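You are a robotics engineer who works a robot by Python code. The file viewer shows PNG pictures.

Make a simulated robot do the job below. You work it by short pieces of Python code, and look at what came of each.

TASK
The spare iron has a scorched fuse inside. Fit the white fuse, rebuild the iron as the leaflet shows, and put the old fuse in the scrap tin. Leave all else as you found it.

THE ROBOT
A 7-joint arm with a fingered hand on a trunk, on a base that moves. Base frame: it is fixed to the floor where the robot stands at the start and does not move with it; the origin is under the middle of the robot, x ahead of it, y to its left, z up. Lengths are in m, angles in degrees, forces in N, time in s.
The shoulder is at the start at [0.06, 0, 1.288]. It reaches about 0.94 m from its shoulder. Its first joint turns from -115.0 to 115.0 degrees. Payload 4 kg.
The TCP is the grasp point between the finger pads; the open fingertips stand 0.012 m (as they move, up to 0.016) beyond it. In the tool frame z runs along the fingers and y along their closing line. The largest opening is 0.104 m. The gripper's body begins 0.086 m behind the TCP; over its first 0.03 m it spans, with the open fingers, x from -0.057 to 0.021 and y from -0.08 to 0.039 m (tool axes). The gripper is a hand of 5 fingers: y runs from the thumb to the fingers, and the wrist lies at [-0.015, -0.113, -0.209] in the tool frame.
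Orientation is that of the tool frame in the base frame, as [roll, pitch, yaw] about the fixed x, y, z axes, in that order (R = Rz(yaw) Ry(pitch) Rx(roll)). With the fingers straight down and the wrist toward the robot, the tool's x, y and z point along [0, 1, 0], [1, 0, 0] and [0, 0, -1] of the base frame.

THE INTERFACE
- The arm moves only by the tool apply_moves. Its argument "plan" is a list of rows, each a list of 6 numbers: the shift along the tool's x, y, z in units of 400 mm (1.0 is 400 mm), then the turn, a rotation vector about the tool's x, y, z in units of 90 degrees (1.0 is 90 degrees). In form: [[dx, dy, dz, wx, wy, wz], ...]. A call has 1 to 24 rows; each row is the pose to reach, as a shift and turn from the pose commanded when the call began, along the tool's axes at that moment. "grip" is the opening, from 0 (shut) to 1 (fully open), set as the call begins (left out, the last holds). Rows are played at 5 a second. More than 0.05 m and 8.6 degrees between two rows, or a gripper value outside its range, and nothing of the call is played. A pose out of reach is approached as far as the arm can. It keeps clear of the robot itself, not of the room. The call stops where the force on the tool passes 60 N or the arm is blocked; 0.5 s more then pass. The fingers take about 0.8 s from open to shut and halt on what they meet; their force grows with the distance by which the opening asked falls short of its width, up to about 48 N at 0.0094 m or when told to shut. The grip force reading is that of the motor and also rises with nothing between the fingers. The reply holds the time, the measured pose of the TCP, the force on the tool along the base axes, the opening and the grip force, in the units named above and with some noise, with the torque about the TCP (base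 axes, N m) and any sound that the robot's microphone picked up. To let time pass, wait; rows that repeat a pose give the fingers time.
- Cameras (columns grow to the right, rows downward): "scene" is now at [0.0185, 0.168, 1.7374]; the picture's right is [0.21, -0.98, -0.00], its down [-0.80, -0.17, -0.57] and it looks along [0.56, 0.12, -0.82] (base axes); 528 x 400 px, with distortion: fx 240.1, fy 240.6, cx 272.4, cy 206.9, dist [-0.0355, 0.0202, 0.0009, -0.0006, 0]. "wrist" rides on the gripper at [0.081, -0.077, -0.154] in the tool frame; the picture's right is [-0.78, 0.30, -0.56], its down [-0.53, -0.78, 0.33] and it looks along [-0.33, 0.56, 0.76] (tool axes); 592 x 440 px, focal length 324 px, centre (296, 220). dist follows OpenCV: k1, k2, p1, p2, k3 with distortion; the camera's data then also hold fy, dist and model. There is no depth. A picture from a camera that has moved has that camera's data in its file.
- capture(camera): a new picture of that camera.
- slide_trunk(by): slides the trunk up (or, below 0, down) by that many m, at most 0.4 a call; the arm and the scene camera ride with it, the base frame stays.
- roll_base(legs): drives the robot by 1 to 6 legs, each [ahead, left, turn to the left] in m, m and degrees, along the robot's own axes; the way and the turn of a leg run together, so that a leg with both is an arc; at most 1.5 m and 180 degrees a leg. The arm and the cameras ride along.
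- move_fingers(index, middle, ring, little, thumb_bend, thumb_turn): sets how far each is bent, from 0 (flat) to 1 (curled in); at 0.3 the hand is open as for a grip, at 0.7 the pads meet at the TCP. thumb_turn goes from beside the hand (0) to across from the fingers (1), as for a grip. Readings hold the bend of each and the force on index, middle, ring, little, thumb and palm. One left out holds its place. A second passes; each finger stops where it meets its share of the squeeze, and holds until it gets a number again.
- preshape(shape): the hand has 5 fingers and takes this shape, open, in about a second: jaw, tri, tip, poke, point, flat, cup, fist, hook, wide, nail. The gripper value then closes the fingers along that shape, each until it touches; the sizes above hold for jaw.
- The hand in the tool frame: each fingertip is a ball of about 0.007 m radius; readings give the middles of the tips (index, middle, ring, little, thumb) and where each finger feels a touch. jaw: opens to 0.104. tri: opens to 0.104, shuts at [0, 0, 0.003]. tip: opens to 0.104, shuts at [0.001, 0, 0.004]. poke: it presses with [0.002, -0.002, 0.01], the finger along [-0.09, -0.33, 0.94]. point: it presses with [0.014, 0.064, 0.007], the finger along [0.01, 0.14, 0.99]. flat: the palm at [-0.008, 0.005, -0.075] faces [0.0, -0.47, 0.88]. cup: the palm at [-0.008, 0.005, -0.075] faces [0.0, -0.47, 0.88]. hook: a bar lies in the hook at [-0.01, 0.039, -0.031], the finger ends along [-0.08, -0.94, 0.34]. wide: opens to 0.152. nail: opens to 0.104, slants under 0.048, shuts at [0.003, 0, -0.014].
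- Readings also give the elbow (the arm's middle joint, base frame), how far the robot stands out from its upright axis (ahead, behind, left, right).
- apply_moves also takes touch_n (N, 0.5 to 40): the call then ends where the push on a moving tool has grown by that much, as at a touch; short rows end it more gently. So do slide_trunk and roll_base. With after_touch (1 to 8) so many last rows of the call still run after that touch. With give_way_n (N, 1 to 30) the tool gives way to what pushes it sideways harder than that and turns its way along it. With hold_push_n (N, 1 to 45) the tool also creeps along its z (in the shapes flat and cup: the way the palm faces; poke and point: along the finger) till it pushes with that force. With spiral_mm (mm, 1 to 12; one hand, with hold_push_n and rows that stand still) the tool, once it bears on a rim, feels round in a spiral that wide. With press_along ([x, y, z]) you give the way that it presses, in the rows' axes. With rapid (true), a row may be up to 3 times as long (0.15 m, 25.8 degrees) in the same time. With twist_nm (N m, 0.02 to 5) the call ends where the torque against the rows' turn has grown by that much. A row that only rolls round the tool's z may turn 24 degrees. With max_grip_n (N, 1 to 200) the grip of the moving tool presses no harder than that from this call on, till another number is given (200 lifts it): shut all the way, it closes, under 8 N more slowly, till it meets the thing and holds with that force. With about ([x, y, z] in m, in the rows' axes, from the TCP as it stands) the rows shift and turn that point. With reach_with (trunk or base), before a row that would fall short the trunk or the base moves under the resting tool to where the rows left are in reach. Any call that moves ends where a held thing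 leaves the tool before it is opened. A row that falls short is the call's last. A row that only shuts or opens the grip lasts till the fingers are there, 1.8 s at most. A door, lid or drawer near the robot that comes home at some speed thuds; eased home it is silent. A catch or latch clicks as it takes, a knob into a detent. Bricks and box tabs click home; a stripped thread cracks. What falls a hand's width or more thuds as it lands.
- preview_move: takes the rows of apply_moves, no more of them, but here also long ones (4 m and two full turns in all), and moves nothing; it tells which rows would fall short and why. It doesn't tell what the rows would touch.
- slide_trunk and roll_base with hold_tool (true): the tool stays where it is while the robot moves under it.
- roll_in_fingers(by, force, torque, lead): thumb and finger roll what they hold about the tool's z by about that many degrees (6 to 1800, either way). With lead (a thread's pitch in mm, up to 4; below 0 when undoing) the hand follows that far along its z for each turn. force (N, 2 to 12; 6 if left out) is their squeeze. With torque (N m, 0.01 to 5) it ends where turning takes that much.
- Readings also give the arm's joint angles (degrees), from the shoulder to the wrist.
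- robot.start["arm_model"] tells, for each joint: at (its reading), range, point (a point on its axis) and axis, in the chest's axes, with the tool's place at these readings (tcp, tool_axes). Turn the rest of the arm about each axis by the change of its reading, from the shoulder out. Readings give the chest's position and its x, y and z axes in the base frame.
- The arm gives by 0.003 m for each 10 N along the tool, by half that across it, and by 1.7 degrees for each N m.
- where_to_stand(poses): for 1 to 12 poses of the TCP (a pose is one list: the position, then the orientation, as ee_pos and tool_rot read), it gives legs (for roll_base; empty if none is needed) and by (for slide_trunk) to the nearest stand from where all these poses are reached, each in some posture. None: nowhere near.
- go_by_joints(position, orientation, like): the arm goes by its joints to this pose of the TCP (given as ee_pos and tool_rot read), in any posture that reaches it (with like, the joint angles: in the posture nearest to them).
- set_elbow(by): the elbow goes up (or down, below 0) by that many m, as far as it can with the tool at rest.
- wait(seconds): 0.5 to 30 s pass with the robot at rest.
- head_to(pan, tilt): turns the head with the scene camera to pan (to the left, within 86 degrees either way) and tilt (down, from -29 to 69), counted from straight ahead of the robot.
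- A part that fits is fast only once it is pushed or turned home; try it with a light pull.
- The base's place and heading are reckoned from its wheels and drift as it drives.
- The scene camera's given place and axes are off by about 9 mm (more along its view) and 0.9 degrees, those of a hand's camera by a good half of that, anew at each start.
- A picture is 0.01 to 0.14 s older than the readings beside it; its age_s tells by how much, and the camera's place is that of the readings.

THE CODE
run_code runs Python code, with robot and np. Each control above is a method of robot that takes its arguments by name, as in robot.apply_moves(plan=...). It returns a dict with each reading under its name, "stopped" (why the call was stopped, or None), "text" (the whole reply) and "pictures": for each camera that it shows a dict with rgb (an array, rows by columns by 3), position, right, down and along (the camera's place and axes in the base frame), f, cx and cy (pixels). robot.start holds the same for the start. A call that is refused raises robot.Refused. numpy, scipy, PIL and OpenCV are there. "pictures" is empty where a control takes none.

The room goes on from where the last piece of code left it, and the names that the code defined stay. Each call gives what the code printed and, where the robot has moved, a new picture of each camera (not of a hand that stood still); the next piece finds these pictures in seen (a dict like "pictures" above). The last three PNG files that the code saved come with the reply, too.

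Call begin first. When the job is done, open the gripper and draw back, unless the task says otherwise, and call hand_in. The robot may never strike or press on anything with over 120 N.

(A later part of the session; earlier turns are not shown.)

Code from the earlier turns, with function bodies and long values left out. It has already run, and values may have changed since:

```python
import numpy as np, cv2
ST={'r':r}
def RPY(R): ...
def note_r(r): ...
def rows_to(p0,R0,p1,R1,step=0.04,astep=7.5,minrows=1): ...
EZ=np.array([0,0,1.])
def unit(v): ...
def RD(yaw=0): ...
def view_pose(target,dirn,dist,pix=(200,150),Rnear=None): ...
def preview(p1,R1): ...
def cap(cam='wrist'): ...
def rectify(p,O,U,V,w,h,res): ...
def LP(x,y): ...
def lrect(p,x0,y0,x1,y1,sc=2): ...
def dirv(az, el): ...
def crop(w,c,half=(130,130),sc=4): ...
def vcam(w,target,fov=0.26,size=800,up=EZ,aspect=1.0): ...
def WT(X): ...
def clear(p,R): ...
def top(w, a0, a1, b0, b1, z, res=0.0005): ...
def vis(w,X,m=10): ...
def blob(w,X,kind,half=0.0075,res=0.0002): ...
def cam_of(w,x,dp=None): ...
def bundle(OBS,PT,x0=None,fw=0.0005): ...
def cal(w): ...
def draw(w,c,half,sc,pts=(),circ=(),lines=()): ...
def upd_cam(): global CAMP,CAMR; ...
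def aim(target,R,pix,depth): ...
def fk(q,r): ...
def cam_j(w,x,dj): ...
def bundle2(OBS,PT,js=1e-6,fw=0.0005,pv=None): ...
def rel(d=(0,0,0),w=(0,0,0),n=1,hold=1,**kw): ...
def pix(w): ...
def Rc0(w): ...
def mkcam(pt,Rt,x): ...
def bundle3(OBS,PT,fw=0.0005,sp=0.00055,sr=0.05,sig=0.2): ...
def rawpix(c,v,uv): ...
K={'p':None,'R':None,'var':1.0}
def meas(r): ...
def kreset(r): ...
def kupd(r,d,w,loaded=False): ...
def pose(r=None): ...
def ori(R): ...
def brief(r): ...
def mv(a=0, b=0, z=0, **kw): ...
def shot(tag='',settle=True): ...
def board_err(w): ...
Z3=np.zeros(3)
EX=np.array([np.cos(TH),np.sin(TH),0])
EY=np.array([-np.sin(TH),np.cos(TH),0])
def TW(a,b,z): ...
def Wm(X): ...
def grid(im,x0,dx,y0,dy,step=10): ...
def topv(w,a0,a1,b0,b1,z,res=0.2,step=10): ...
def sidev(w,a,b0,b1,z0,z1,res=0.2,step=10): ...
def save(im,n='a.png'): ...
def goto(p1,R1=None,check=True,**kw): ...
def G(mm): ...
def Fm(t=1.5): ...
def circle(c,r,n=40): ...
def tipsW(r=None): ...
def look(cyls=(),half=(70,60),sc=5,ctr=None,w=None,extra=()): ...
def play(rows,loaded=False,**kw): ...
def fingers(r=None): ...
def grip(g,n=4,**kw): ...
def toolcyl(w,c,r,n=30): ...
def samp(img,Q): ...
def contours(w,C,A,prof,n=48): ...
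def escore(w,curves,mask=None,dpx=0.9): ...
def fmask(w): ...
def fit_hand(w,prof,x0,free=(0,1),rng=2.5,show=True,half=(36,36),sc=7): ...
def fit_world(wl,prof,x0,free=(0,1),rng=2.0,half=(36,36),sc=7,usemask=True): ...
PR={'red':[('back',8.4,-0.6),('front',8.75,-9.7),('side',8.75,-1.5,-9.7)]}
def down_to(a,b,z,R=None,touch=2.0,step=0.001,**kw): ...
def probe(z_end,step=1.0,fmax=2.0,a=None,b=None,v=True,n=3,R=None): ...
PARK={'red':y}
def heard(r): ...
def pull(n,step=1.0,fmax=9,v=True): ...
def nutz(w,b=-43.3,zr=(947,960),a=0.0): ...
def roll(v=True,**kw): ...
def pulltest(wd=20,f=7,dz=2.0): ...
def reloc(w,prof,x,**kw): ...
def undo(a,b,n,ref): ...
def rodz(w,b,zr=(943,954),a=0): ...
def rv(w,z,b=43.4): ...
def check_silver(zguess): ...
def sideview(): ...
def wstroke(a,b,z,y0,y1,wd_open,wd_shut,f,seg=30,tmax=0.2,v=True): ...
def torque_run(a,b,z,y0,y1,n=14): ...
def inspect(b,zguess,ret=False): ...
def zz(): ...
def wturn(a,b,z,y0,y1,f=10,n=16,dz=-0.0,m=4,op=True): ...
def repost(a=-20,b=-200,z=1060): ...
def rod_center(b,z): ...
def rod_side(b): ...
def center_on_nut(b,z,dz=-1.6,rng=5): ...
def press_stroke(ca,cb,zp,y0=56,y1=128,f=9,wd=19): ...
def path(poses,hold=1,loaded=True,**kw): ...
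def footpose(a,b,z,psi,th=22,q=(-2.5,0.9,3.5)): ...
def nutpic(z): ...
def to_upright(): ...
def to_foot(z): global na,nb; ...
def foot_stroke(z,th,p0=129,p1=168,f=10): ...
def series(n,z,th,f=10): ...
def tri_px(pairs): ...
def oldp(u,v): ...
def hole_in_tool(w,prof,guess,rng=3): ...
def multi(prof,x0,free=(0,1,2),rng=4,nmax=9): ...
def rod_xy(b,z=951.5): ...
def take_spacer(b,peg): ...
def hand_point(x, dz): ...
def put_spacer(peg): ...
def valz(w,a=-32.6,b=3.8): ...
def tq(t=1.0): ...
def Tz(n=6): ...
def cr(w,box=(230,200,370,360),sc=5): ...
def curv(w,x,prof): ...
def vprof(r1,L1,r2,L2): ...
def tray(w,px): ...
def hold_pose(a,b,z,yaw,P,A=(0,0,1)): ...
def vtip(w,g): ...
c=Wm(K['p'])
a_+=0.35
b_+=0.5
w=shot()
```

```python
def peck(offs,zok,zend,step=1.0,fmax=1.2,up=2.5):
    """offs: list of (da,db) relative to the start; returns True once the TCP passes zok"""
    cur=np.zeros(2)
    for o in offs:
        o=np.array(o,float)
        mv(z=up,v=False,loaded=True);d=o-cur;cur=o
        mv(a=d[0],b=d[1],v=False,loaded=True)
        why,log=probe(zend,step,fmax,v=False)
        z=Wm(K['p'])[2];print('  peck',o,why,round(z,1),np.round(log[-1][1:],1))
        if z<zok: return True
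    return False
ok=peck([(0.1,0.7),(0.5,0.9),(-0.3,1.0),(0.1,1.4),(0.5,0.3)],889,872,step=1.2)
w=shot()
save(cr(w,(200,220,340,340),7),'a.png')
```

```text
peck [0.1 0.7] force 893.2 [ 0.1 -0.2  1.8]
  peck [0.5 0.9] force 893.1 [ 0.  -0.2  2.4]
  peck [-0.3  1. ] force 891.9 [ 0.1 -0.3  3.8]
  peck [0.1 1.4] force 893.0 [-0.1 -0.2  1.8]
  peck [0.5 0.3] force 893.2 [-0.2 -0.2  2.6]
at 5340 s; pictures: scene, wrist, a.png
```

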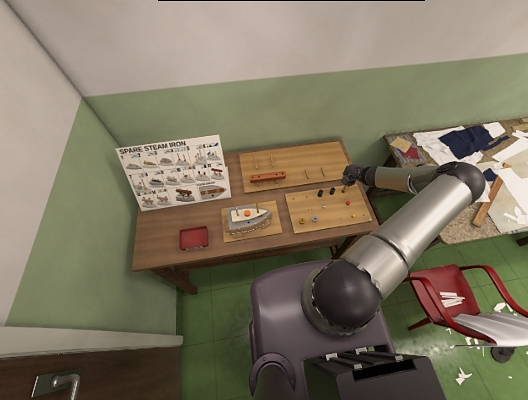

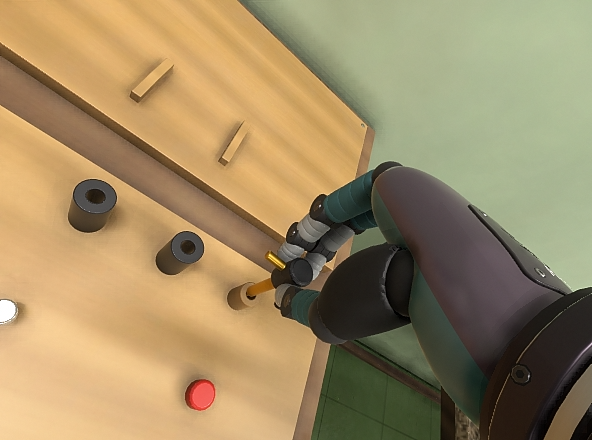

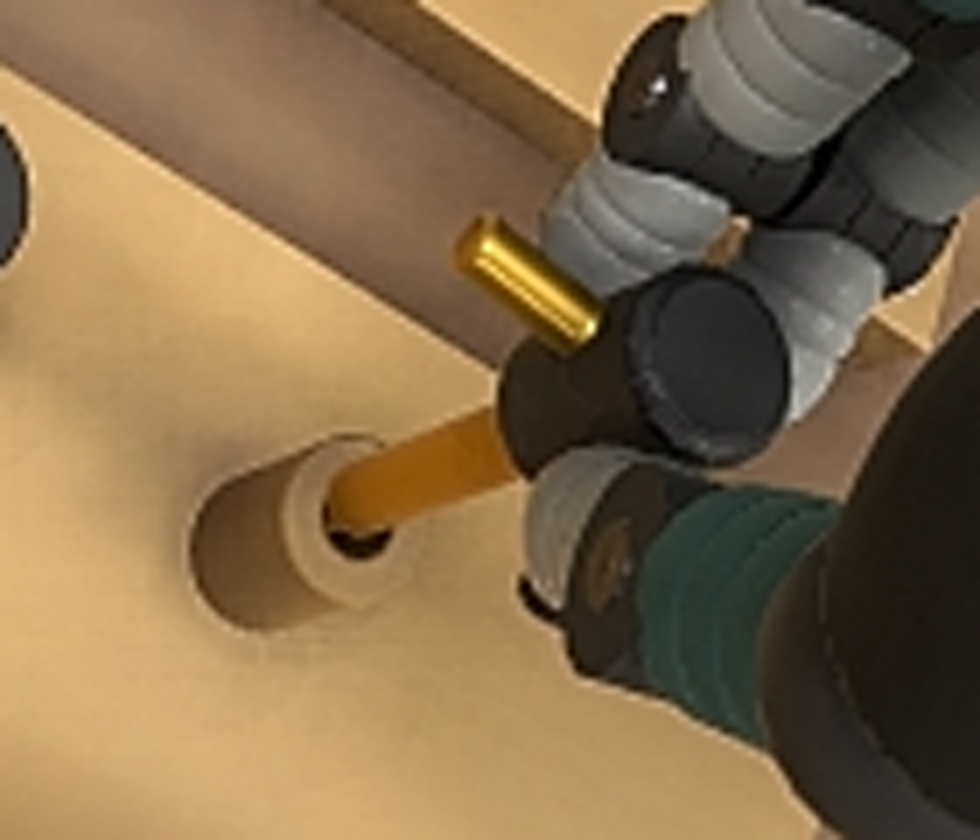

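```python
mv(z=0.6,v=False,loaded=True);print(Fm(1))
ims=[]
for i in range(6):
    mv(a=-0.42,b=-0.25,v=False,loaded=True);F=Fm(1);print(F)
    w=shot();ims.append(cr(w,(232,274,272,314),8))
    if F[2]<0.1: break
save(np.hstack(ims),'a.png')
```

```text
[ 0.05 -0.43  0.43]
[-0.25 -0.26  0.35]
[ 0.07 -0.13 -0.23]
at 5346 s; pictures: scene, wrist, a.png
```

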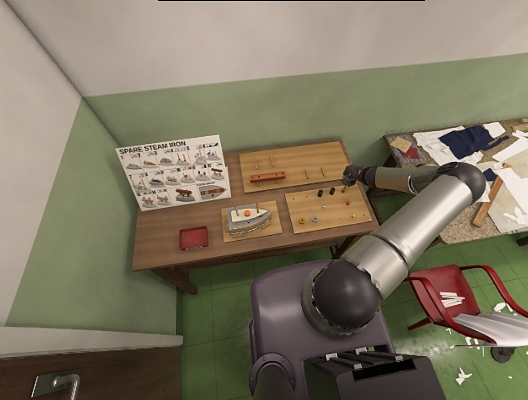

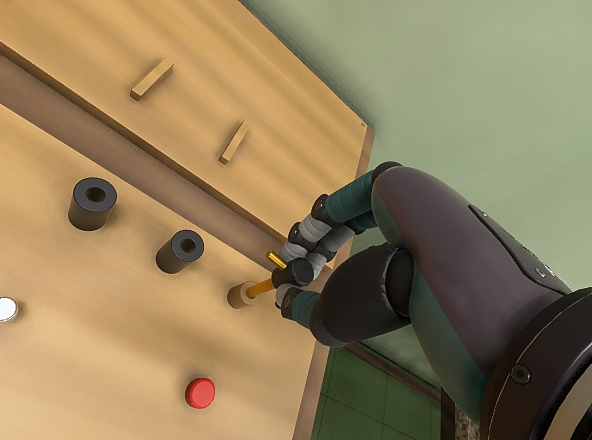

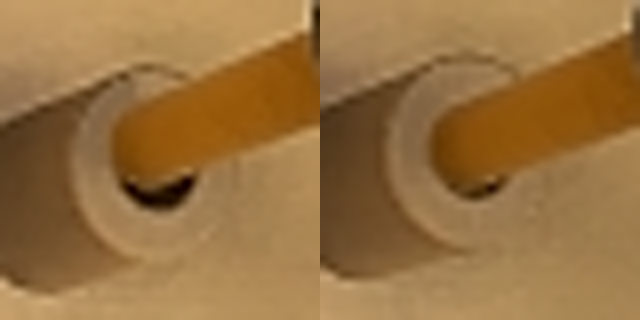

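```python
ims=[]
mv(a=-0.35,b=-0.35,v=False,loaded=True);print(Fm(1))
w=shot();ims.append(cr(w,(232,274,272,314),8))
why,log=probe(872,0.7,1.0)
w=shot();ims.append(cr(w,(232,274,272,314),8))
save(np.hstack(ims),'a.png')
```

```text
[-0.05  0.13 -0.27]
  force 893.1:(0.1,-0.4,-0.2) 892.4:(0.1,-0.4,1.5)
at 5352 s; pictures: scene, wrist, a.png
```

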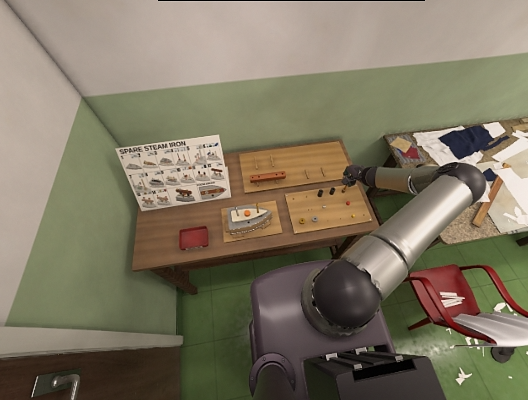

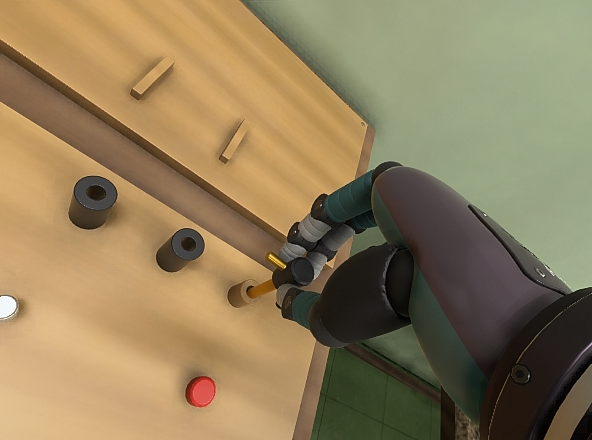

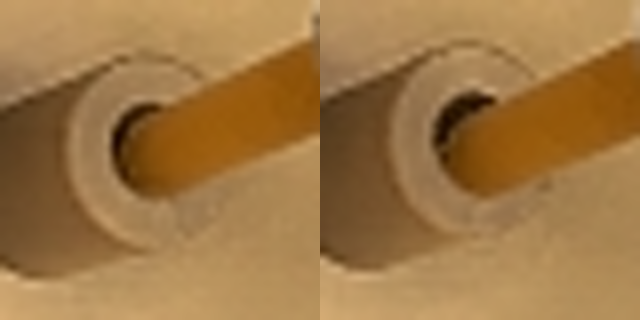

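```python
def stir(rad,f=1.0,turns=2,n=22,ctr=(0,0),**kw):
    p0,R0=pose();rows=[]
    for i in range(1,n+1):
        t=i/n;rr=rad*min(1,t*4,(1-t)*5+0.0);an=2*np.pi*turns*t
        d=(EX*(ctr[0]*min(1,t*4)+rr*np.cos(an))+EY*(ctr[1]*min(1,t*4)+rr*np.sin(an)))/1000
        rows.append(list(R0.T@d/0.4)+[0,0,0])
    rows+=[rows[-1]]*2
    r=robot.apply_moves(plan=[[float(x) for x in q] for q in rows],hold_push_n=f,**kw);kreset(r);ST['r']=r
    print('  stir',r['stopped'],Wm(K['p']),r['contact_force'],heard(r))
    return r
r=stir(1.6,1.0,ctr=(0.7,0.5))
w=shot();save(cr(w,(200,220,340,340),7),'a.png')
```

```text
  stir None [  75.  -473.5  887.8] [-0.2, -0.3, 0.4] []
at 5357 s; pictures: scene, wrist, a.png
```

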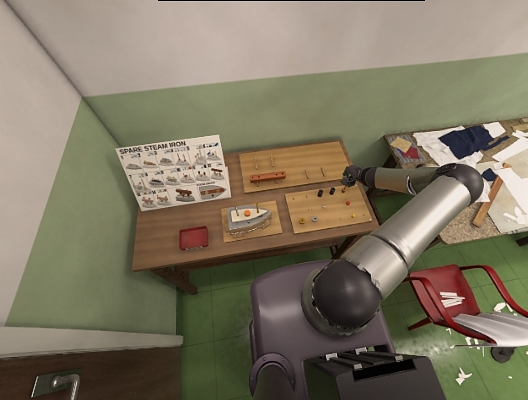

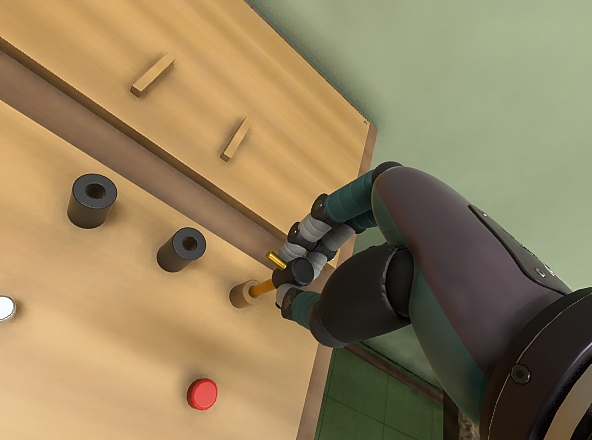

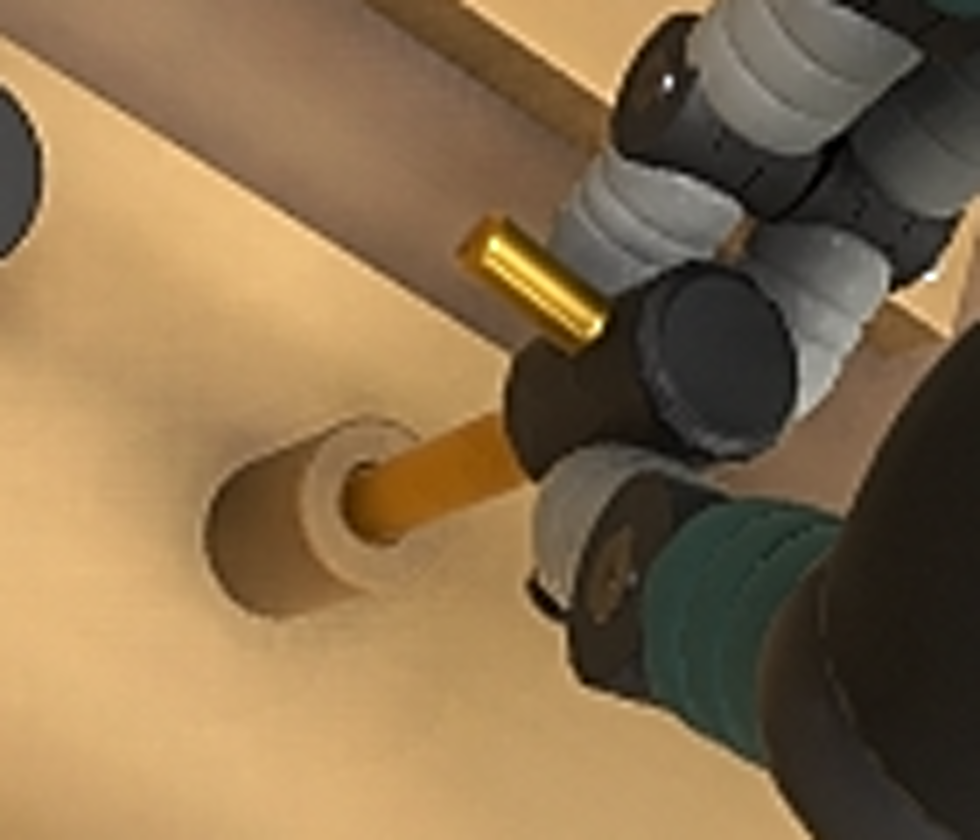

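```python
mv(b=-0.7,v=False,loaded=True)
why,log=probe(866,1.5,1.5)
zv=Wm(K['p']);print(zv)
if why=='force' and zv[2]<881:
    mv(z=0.8,v=False,loaded=True)
    PARK['valve_pose']=(K['p'].copy(),K['R'].copy())
    grip(G(30),n=6);mv(z=25,step=0.005,v=False);goto(TW(76,-473.5,Wm(K['p'])[2]),RD(0),v=False)
    w=shot()
    y,im=fit_world(w,PR['valve2'],(76.3,-473.5,zv[2]+8),free=(0,1),rng=3,half=(45,32),sc=8);print(y);save(im,'a.png')
```

```text
end 886.3:(0.4,0.3,-0.4) 885.0:(0.3,-0.3,-0.5) 883.6:(-0.1,0.2,-0.4) 882.0:(-0.1,0.2,-0.4) 880.6:(0.3,0.0,-0.2) 879.1:(0.0,0.4,-0.2) 877.5:(0.3,-0.0,-0.2) 875.9:(0.3,-0.2,-0.1) 874.5:(-0.4,0.2,-0.4) 873.0:(-0.0,0.4,-0.3) 871.7:(0.3,-0.4,-0.5) 870.2:(0.0,0.4,-0.4) 868.7:(0.2,-0.2,-0.7) 867.1:(-0.0,-0.5,-0.4) 866.0:(-0.0,-0.8,0.3) 866.0:(0.1,-0.5,-0.3)
[  74.5 -473.2  866. ]
at 5382 s; pictures: scene, wrist
```

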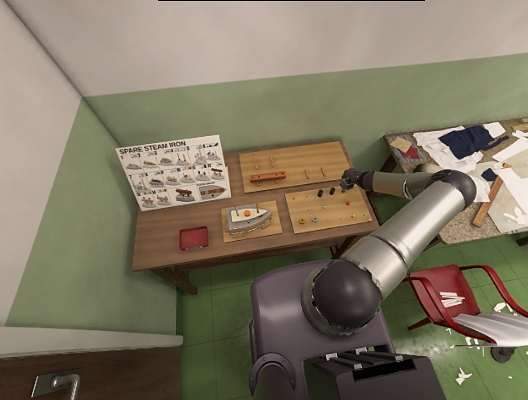

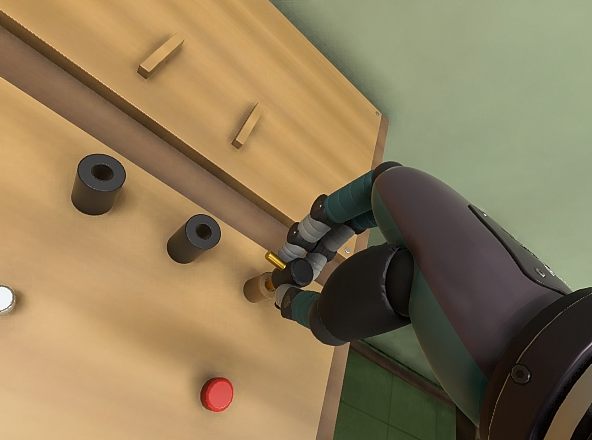

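```python
why,log=probe(858,0.8,1.2)
zv=Wm(K['p']);print(zv)
if why=='force':
    mv(z=0.6,v=False,loaded=True)
    PARK['valve_pose']=(K['p'].copy(),K['R'].copy())
    grip(G(30),n=6);mv(z=25,step=0.005,v=False);goto(TW(76,-473.5,Wm(K['p'])[2]),RD(0),v=False)
    w=shot()
    y,im=fit_world(w,PR['valve2'],(76.3,-473.5,zv[2]+8),free=(0,1),rng=3,half=(45,32),sc=8);print(y);save(im,'a.png')
    sc=[(escore(w,contours(w,TW(*fit_world(w,PR['valve2'],(76.3,-473.5,z),rng=3)[0]),EZ,PR['valve2']),fmask(w)),z,fit_world(w,PR['valve2'],(76.3,-473.5,z),rng=3)[0]) for z in (870,872,874,876)]
    print(sc)
```

```text
force 865.2:(-0.1,-0.1,0.6) 864.5:(0.0,-0.0,1.4)
[  74.8 -473.1  864.7]
[  76.2  -471.66  872.7 ]
[(np.float64(256.50487461678483), 870, array([  77.54, -472.99,  870.  ])), (np.float64(257.1201618690685), 872, array([  76.52, -471.97,  872.  ])), (np.float64(254.32918365042684), 874, array([  75.62, -471.04,  874.  ])), (np.float64(247.69278862468965), 876, array([  74.52, -469.99,  876.  ]))]
at 5391 s; pictures: scene, wrist, a.png
```

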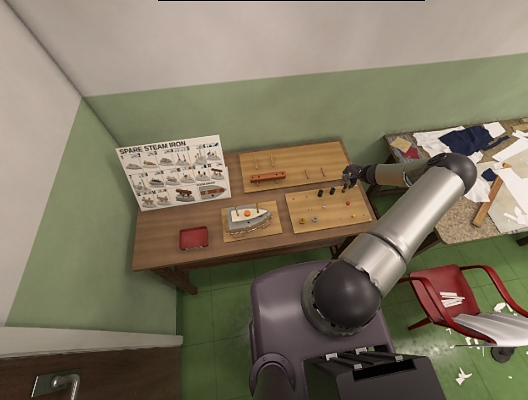

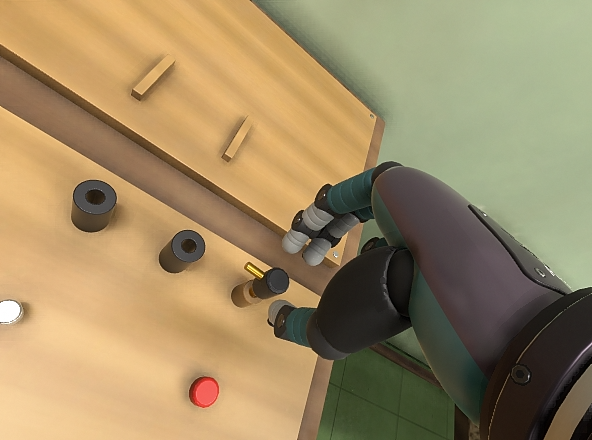

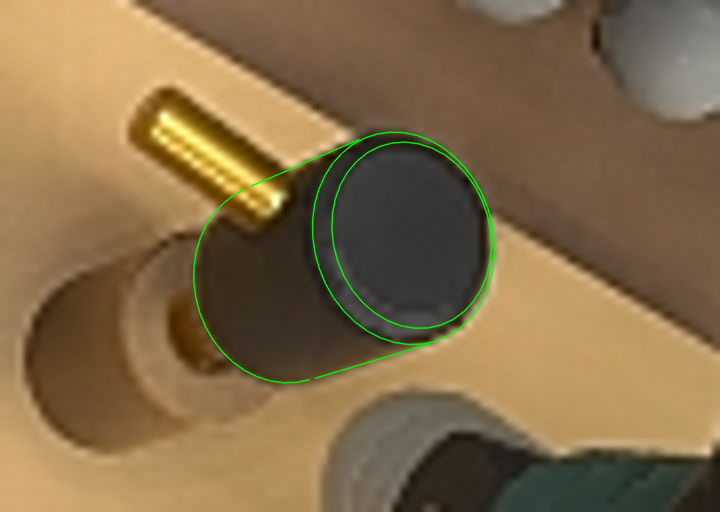

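```python
PARK['valve']=np.array([76.5,-472.3,871.8])
grip(G(40),n=3)
goto(TW(76,-473.5,990),RD(0),v=False)
repost()
goto(TW(0,-90,990),RD(0),v=False);wa=shot()
goto(TW(80,-90,990),RD(0),v=False);wb=shot()
goto(TW(30,3,985),RD(0),v=False);wc=shot()
goto(TW(0,3,985),RD(0),v=False);wd=shot()
PR['dial']=[('full',11.2,0),('front',12.5,-1.5),('front',12.5,-16)]
yd,im=fit_world([wa,wb,wc],PR['dial'],(0,3.7,893),free=(0,1,2),rng=3,half=(24,24),sc=8,usemask=False);print(yd)
save(im,'a.png')
for b in (43.4,-43.4):
    y,im=fit_world([wa,wb,wc],PR['rod'],(0,b,951.5),free=(0,1,2),rng=3,half=(14,14),sc=8,usemask=True);print(y)
save(topv(wb,-70,70,-130,110,876,0.25),'b.png')
```

```text
None [50.6, 54.1, 46.2, 125.7, 36.0, -30.4, -69.2] [0.3798, -0.0422, 1.5508] [ -19.4 -199.7 1059.8]
[ -1.68   2.54 891.91]
[ -0.75  43.21 951.03]
[ -0.24 -43.7  949.09]
at 5405 s; pictures: scene, wrist, a.png, b.png
```

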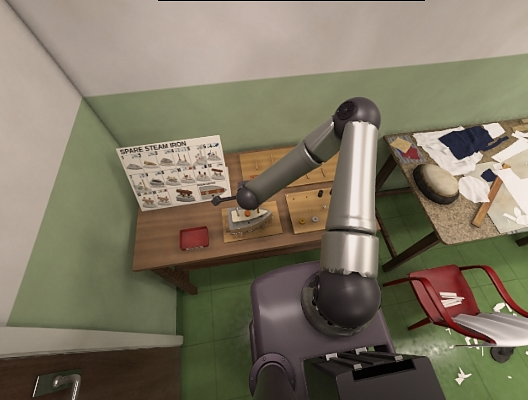

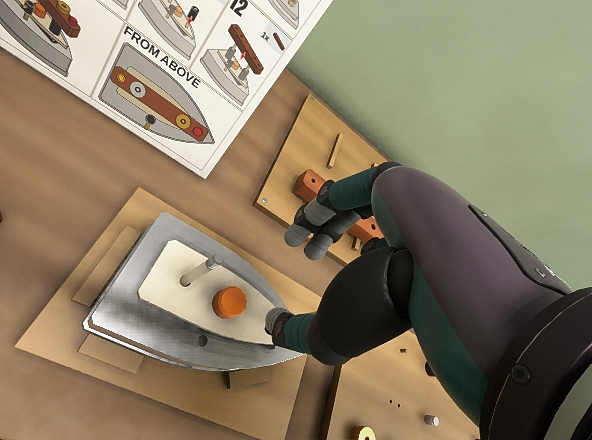

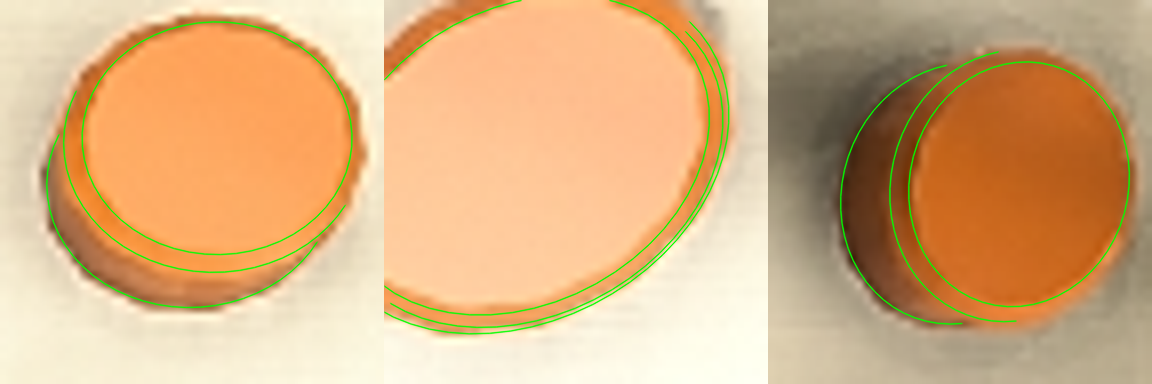

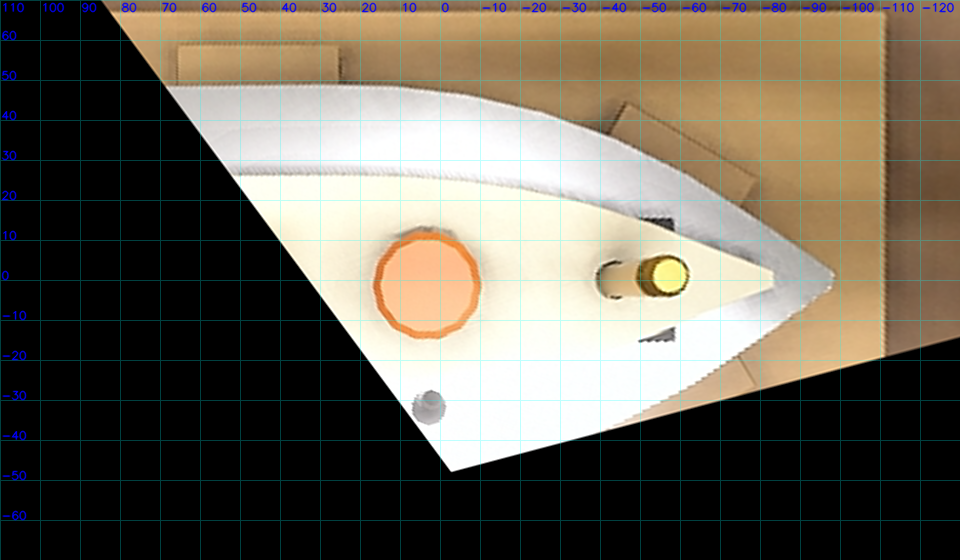

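```python
def tcp_for(a,b,z,yaw,P=(0,0,0)):
    R=RD(yaw);return TW(a,b,z)-R@np.array(P,float)/1000,R
grip(G(38),n=3)
p,R=tcp_for(-1.5,2.9,965,30,(-0.2,1.2,0));goto(p,R,v=False)
w=shot()
y,im=fit_world(w,PR['dial'],(-1.6,2.8,892),rng=2,half=(30,30),sc=7);print(y)
p,R=tcp_for(-1.5,2.9,905,30,(-0.2,1.2,0));r=goto(p,R,step=0.004,touch_n=3,check=False)
w=shot()
y,im2=fit_world(w,PR['dial'],(-1.6,2.8,892),rng=2,half=(30,30),sc=7);print(y)
save(np.hstack([im,im2]),'a.png');print(Fm())
```

```text
[ -2.15   2.78 892.  ]
stop None | cmd [ -2.7   2.5 904.7] meas [ -2.8   2.5 904.2] [30.03  0.05 -0.09] | F [ 0.1 -0.  -0.3] T [0.01, -0.01, 0.01] | w 0.0391 g 0.1 [0.1, 0.0, 0.1, 0.0, 0.1, 0.0] 
[ -1.98   2.42 892.  ]
[0.23 0.24 0.23]
at 5414 s; pictures: scene, wrist, a.png
```

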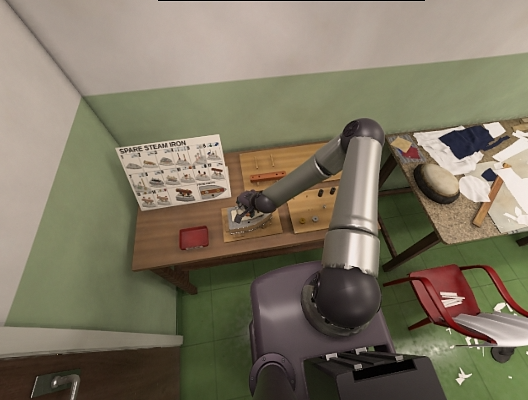

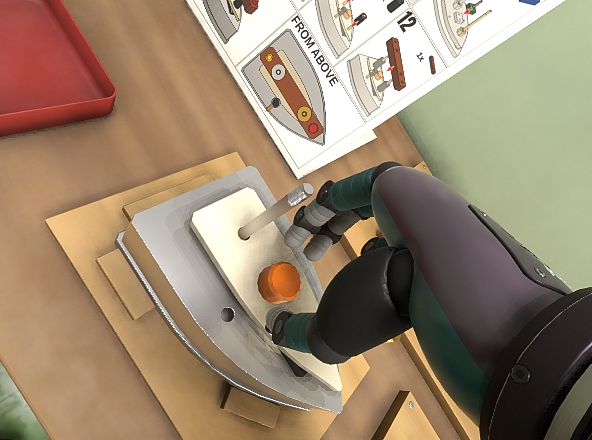

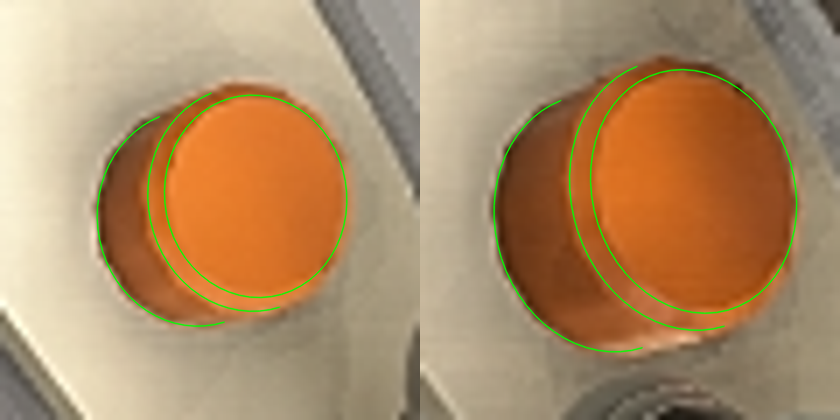

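```python
why,log=probe(889.8,2.5,1.5)
grip(G(12),n=8,max_grip_n=14);fingers();print(Fm())
w0=shot()
F,h=pull(12,1.0,10.5)
fingers()
w1=shot()
save(np.hstack([cr(w0,(170,170,350,370),4),cr(w1,(170,170,350,370),4)]),'a.png')
```

```text
end 902.2:(-0.3,-0.4,-0.2) 899.8:(0.0,-0.1,0.1) 897.3:(0.1,0.1,0.1) 894.6:(0.0,0.0,-0.2) 892.1:(-0.2,0.2,0.0) 889.8:(-0.0,0.0,0.1) 889.8:(0.1,-0.1,-0.0)
  tips [[8.0, 13.9, 4.7], [-7.8, 15.9, 4.0], [0.1, -16.8, 2.7]] w 0.0192 g 9.8 [4.1, 5.5, 0.0, 0.0, 9.0, 0.1] ['touch: [[0.0065, 0.01, 0.0037], [-0.0068, 0.0118, 0.0036], -, -, [-0.0008, -0.0117, 0.0032]]']
[ 0.42  0.01 -0.04]
  pull 890.8:(0.3,-0.3,0.1)w19.2 891.8:(0.2,-0.1,-0.8)w19.1 892.8:(0.4,0.9,-2.7)w17.2 893.8:(0.4,0.3,-3.4)w16.8 894.8:(0.0,0.6,-3.7)w16.8 895.8:(0.5,0.9,-3.8)w16.8 896.8:(0.4,0.7,-4.0)w16.8 897.8:(0.0,1.3,-3.7)w16.7 898.8:(0.3,1.0,-4.2)w16.7 899.8:(0.4,0.6,-4.2)w16.7 900.8:(0.1,0.3,-3.4)w16.4 901.8:(0.6,0.9,-3.8)w16.4
  tips [[8.0, 13.9, 4.7], [-10.3, 16.2, 4.0], [0.7, -16.3, 3.6]] w 0.0164 g 14.3 [6.4, 6.9, 0.0, 0.0, 11.9, 0.0] ['touch: [[0.0063, 0.0103, 0.0041], [-0.007, 0.0114, 0.0039], -, -, [0.0004, -0.0117, 0.004]]']
at 5446 s; pictures: scene, wrist, a.png
```

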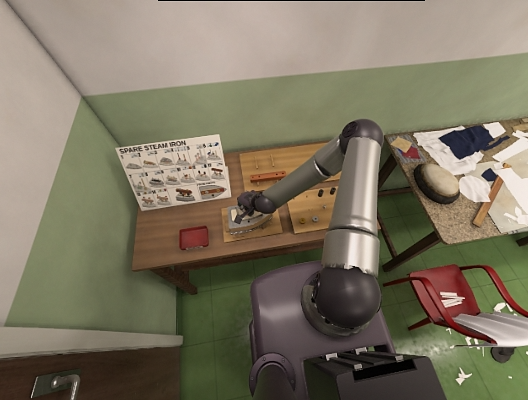

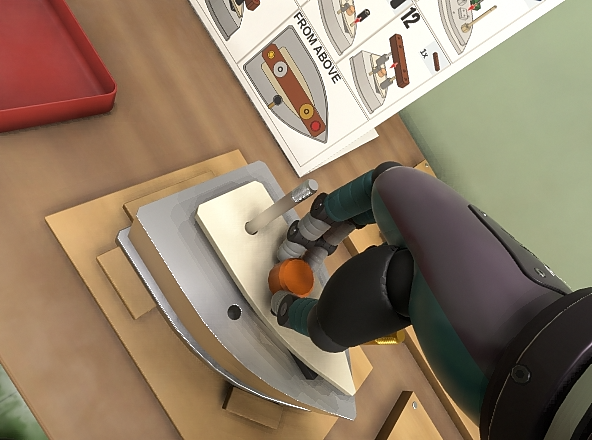

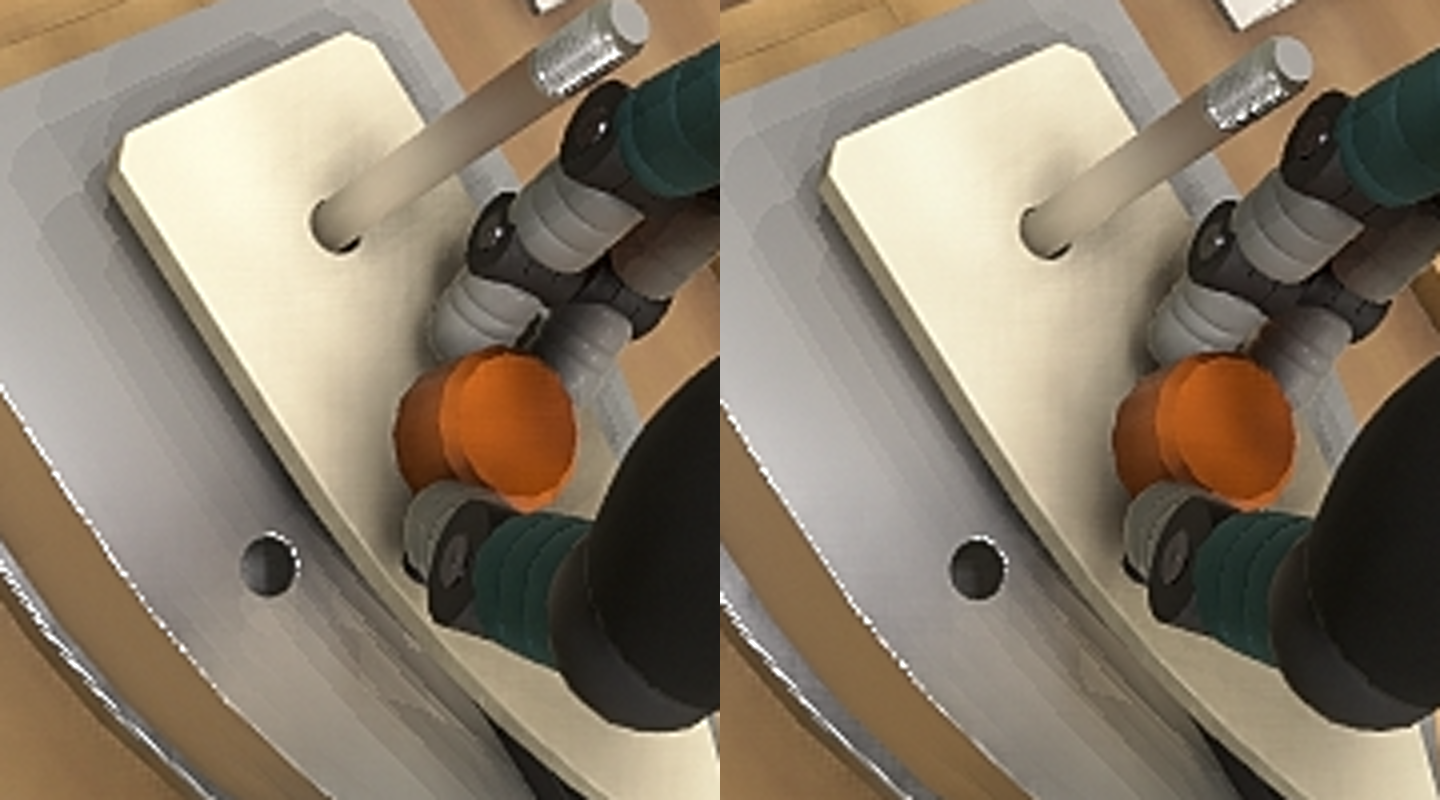

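```python
def zfit(w,prof,a,b,z0,z1,mask=False):
    best=None
    for z in np.arange(z0,z1,0.5):
        for d in np.arange(-2,2.1,0.5):
            # lateral offset across the view only
            v=np.array(w['position'])-TW(a,b,z);v[2]=0;v=unit(v);e=np.cross(EZ,v)
            s=escore(w,contours(w,TW(a,b,z)+e*d/1000,EZ,prof),fmask(w) if mask else None)
            if best is None or s>best[0]: best=(s,z,d)
    return np.round(best,1)
for w in (w0,w1):
    print('TCP',Wm(w['tp']))
    print(' rod',zfit(w,PR['rod'],-0.6,43.3,945,965))
    print(' cream hole',zfit(w,[('front',4.6,0)],-0.6,43.3,870,892))
    print(' cover hole',zfit(w,[('full',4.6,0)],-33.2,3.5,850,872))
    print(' dial',zfit(w,[('full',11.2,0)],-1.8,2.6,886,908))
import cv2
save(np.hstack([cr(w0,(90,150,400,430),2.5),cr(w1,(90,150,400,430),2.5)]),'a.png')
print(Fm(2))
```

```text
TCP [ -2.5   2.4 889.8]
 rod [ 54.4 945.    1.5]
 cream hole [ 31.5 875.5   0.5]
 cover hole [ 55.8 859.    1. ]
 dial [ 91.5 892.    0.5]
TCP [ -2.5   2.4 901.8]
 rod [ 56.7 952.5   0.5]
 cream hole [ 30.  884.    0.5]
 cover hole [ 66.5 867.    1. ]
 dial [ 90.  903.5   0.5]
[ 0.39  0.62 -3.43]
at 5448 s; pictures: scene, wrist, a.png
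```

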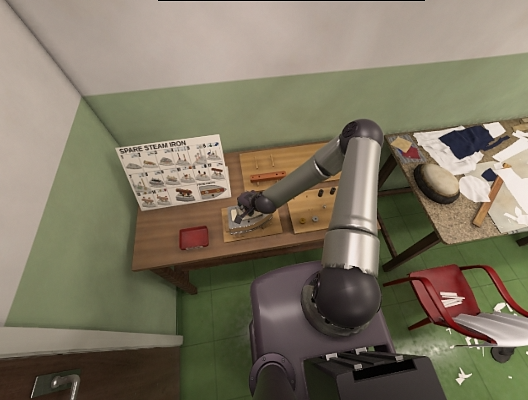

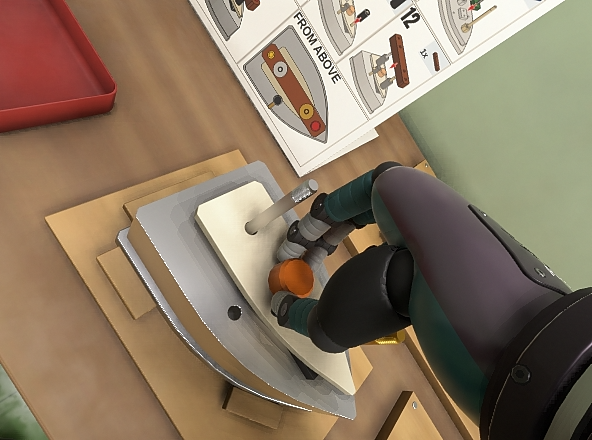

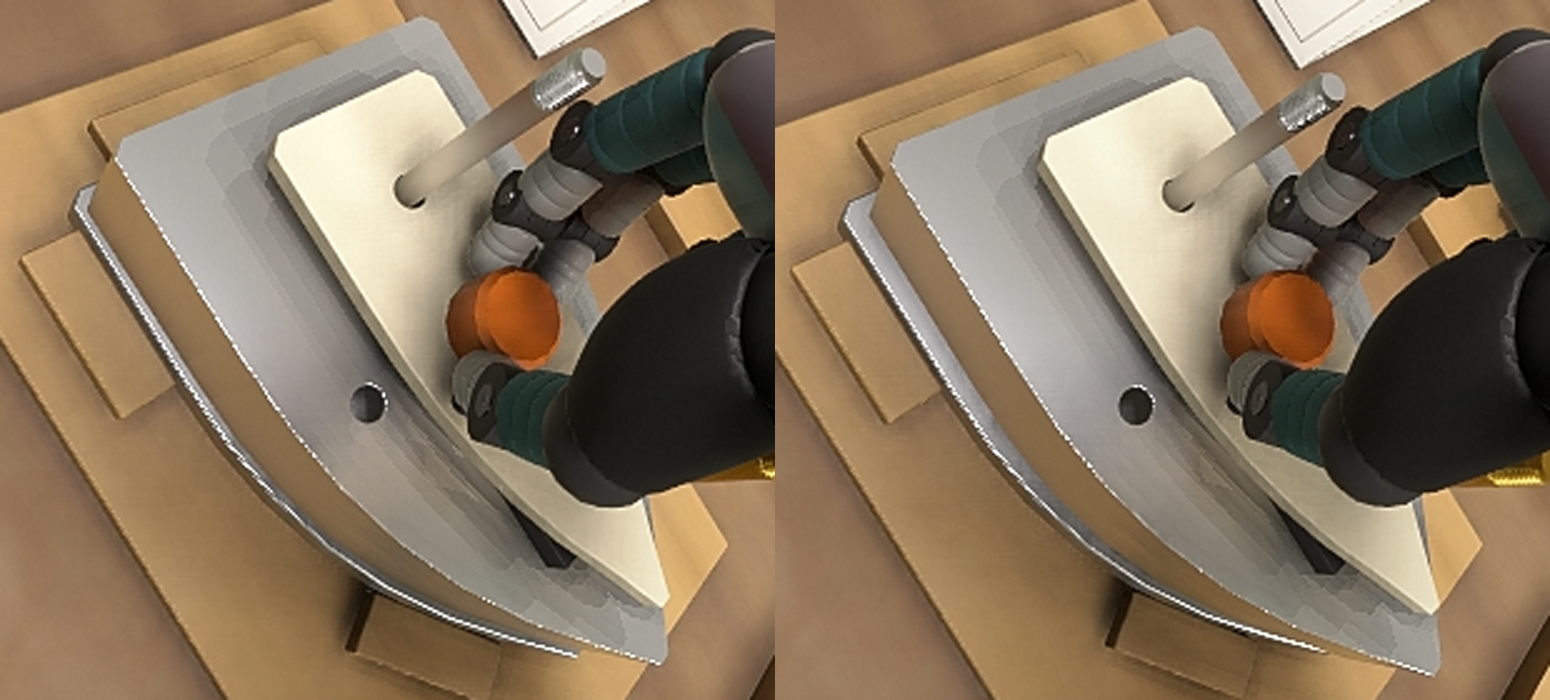

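```python
why,log=probe(884,1.0,6)
fingers()
w=shot()
print(' dial',zfit(w,[('full',11.2,0)],-1.8,2.6,886,908),' cream hole',zfit(w,[('front',4.6,0)],-0.6,43.3,870,892))
save(cr(w,(170,170,350,370),4),'a.png')
```

```text
force 900.8:(0.2,0.4,-3.5) 899.8:(0.8,0.5,-3.7) 898.8:(0.3,0.3,-3.6) 897.8:(0.4,0.7,-3.3) 896.8:(0.5,0.6,-3.7) 895.8:(0.2,0.3,-0.9) 894.8:(-0.0,-0.7,1.4) 893.8:(-0.2,-0.5,2.6) 892.8:(0.3,-0.2,4.3) 891.8:(-0.2,-0.6,6.9)
  tips [[9.4, 13.2, 4.0], [-8.7, 14.9, 2.9], [0.5, -16.8, 2.7]] w 0.0174 g 14.7 [6.5, 8.2, 0.1, 0.0, 14.3, 0.0] ['touch: [[0.0062, 0.0102, 0.004], [-0.0077, 0.0111, 0.0035], -, -, [0.0002, -0.0122, 0.0027]]']
 dial [ 89.6 897.    2. ]  cream hole [ 29.5 877.5   1. ]
at 5464 s; pictures: scene, wrist, a.png
```

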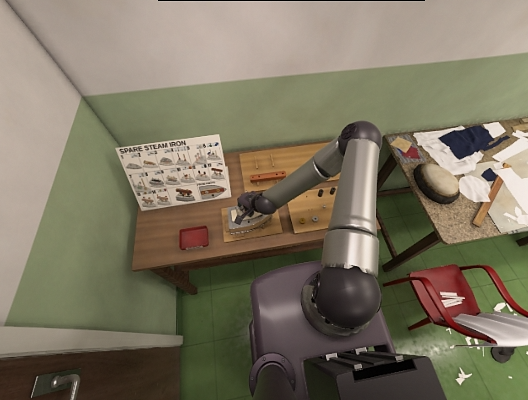

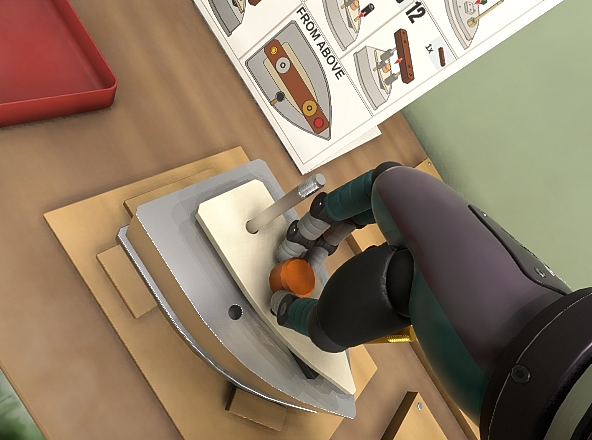

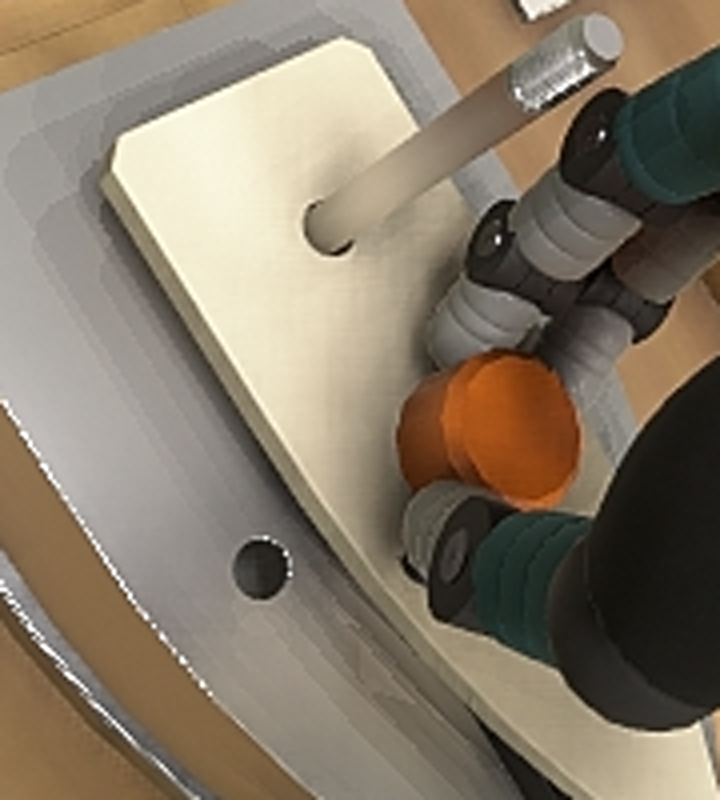

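```python
mv(z=2.2,v=False,loaded=True);print(Fm(1),Wm(K['p']))
def stir3(rad,ang,f=1.0,turns=2,tw=1.5,n=22,ctr=(0,0),**kw):
    p0,R0=pose();rows=[]
    for i in range(1,n+1):
        t=i/n;env=min(1,t*5,(1-t)*5);rr=rad*env;an=2*np.pi*turns*t
        d=(EX*(ctr[0]*min(1,t*4)+rr*np.cos(an))+EY*(ctr[1]*min(1,t*4)+rr*np.sin(an)))/1000
        rows.append(list(R0.T@d/0.4)+[0,0,ang*np.sin(2*np.pi*tw*t)/90])
    rows+=[rows[-1]]*2
    r=robot.apply_moves(plan=[[float(x) for x in q] for q in rows],hold_push_n=f,**kw);kreset(r);ST['r']=r
    print('  stir',r['stopped'],Wm(K['p']),r['contact_force'],heard(r))
    return r
for rad,ang,turns,tw,ctr in ((1.2,10,3,1,(0.8,0.5)),(1.8,14,2,1.5,(0,0)),(0.8,14,3,1,(0,0))):
    stir3(rad,ang,1.0,turns,tw,ctr=ctr)
    if Wm(K['p'])[2]<892: break
w=shot()
print(' dial',zfit(w,[('full',11.2,0)],-1.0,3,886,908),' cream hole',zfit(w,[('front',4.6,0)],-0.6,43.3,870,892))
save(cr(w,(170,170,350,370),4),'a.png')
```

```text
[0.02 0.03 2.89] [ -2.5   2.4 894. ]
  stir None [ -2.2   3.1 896. ] [-0.1, 0.4, 0.6] []
  stir None [ -0.6   3.5 895. ] [-1.4, -0.4, 1.5] []
  stir None [ -2.1   2.8 894.9] [0.5, -0.2, 1.1] []
 dial [ 87.7 899.    1.5]  cream hole [ 29.9 879.    1. ]
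at 5482 s; pictures: scene, wrist, a.png
```

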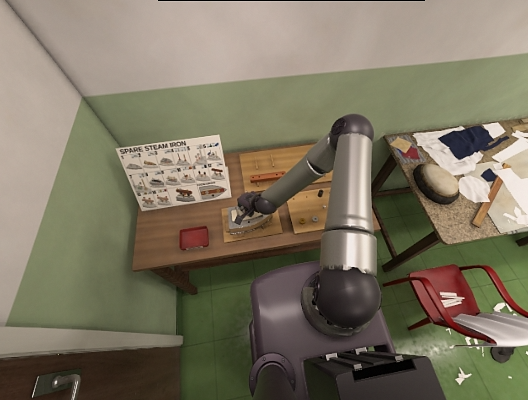

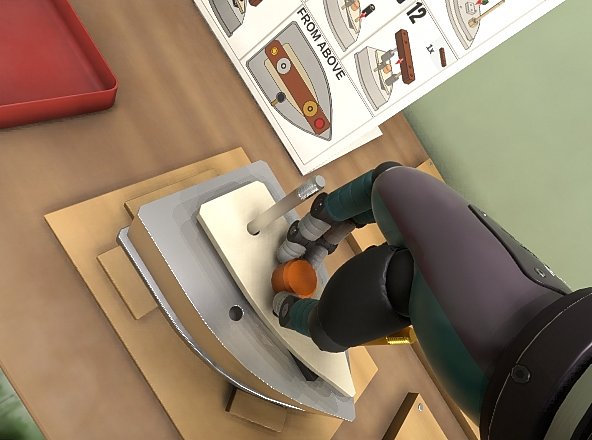

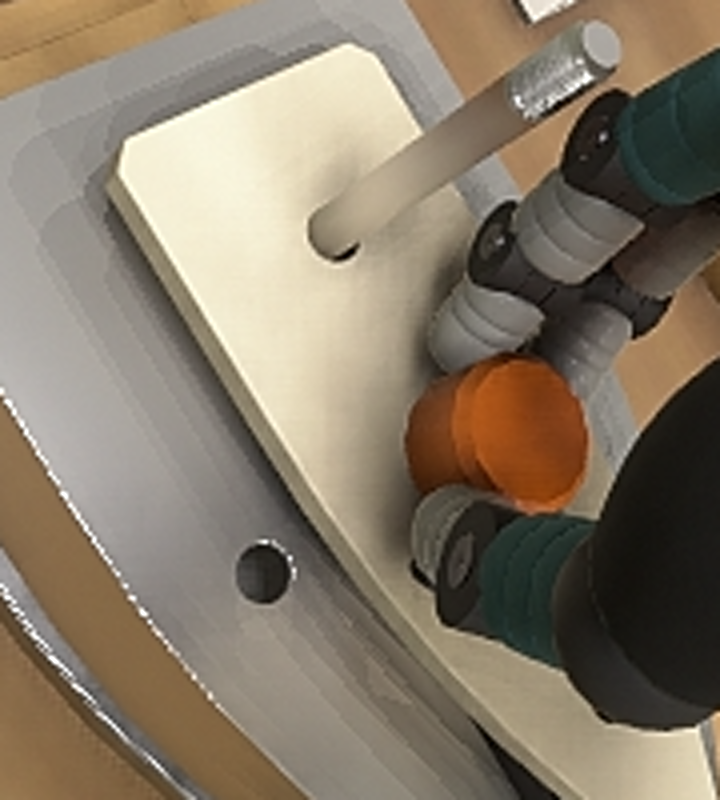

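```python
grip(G(6),n=6,max_grip_n=20);fingers()
goto(K['p'],RD(30),v=False,loaded=True)
why,log=probe(890,0.8,5)
p0,R0=pose();d=R0.T@EZ*0.040
r=play([(d,Z3)]*5,loaded=True);print(heard(r),r['stopped'],Fm(1.5),Wm(K['p']));fingers()
w=shot()
save(cr(w,(130,150,390,410),3),'a.png')
```

```text
tips [[8.7, 12.8, 4.5], [-8.7, 16.1, 3.1], [1.1, -17.2, 2.1]] w 0.0166 g 15.1 [5.1, 9.2, 0.0, 0.0, 13.5, 0.1] ['touch: [[0.0061, 0.0089, 0.0039], [-0.0075, 0.012, 0.0021], -, -, [-0.0001, -0.0117, 0.0024]]']
  force 894.1:(0.1,0.6,1.9) 893.6:(0.0,0.5,4.1) 892.8:(0.1,0.4,6.8)
[] None [-0.12  0.69 -3.92] [ -2.2   2.5 932.8]
  tips [[8.7, 12.8, 4.5], [-9.3, 16.5, 2.7], [-0.2, -15.7, 2.3]] w 0.0167 g 19.8 [7.5, 11.8, 0.0, 0.1, 18.4, 0.0] ['touch: [[0.0068, 0.0093, 0.0046], [-0.0082, 0.0124, 0.0036], -, -, [-0.001, -0.0109, 0.002]]']
at 5492 s; pictures: scene, wrist, a.png
```

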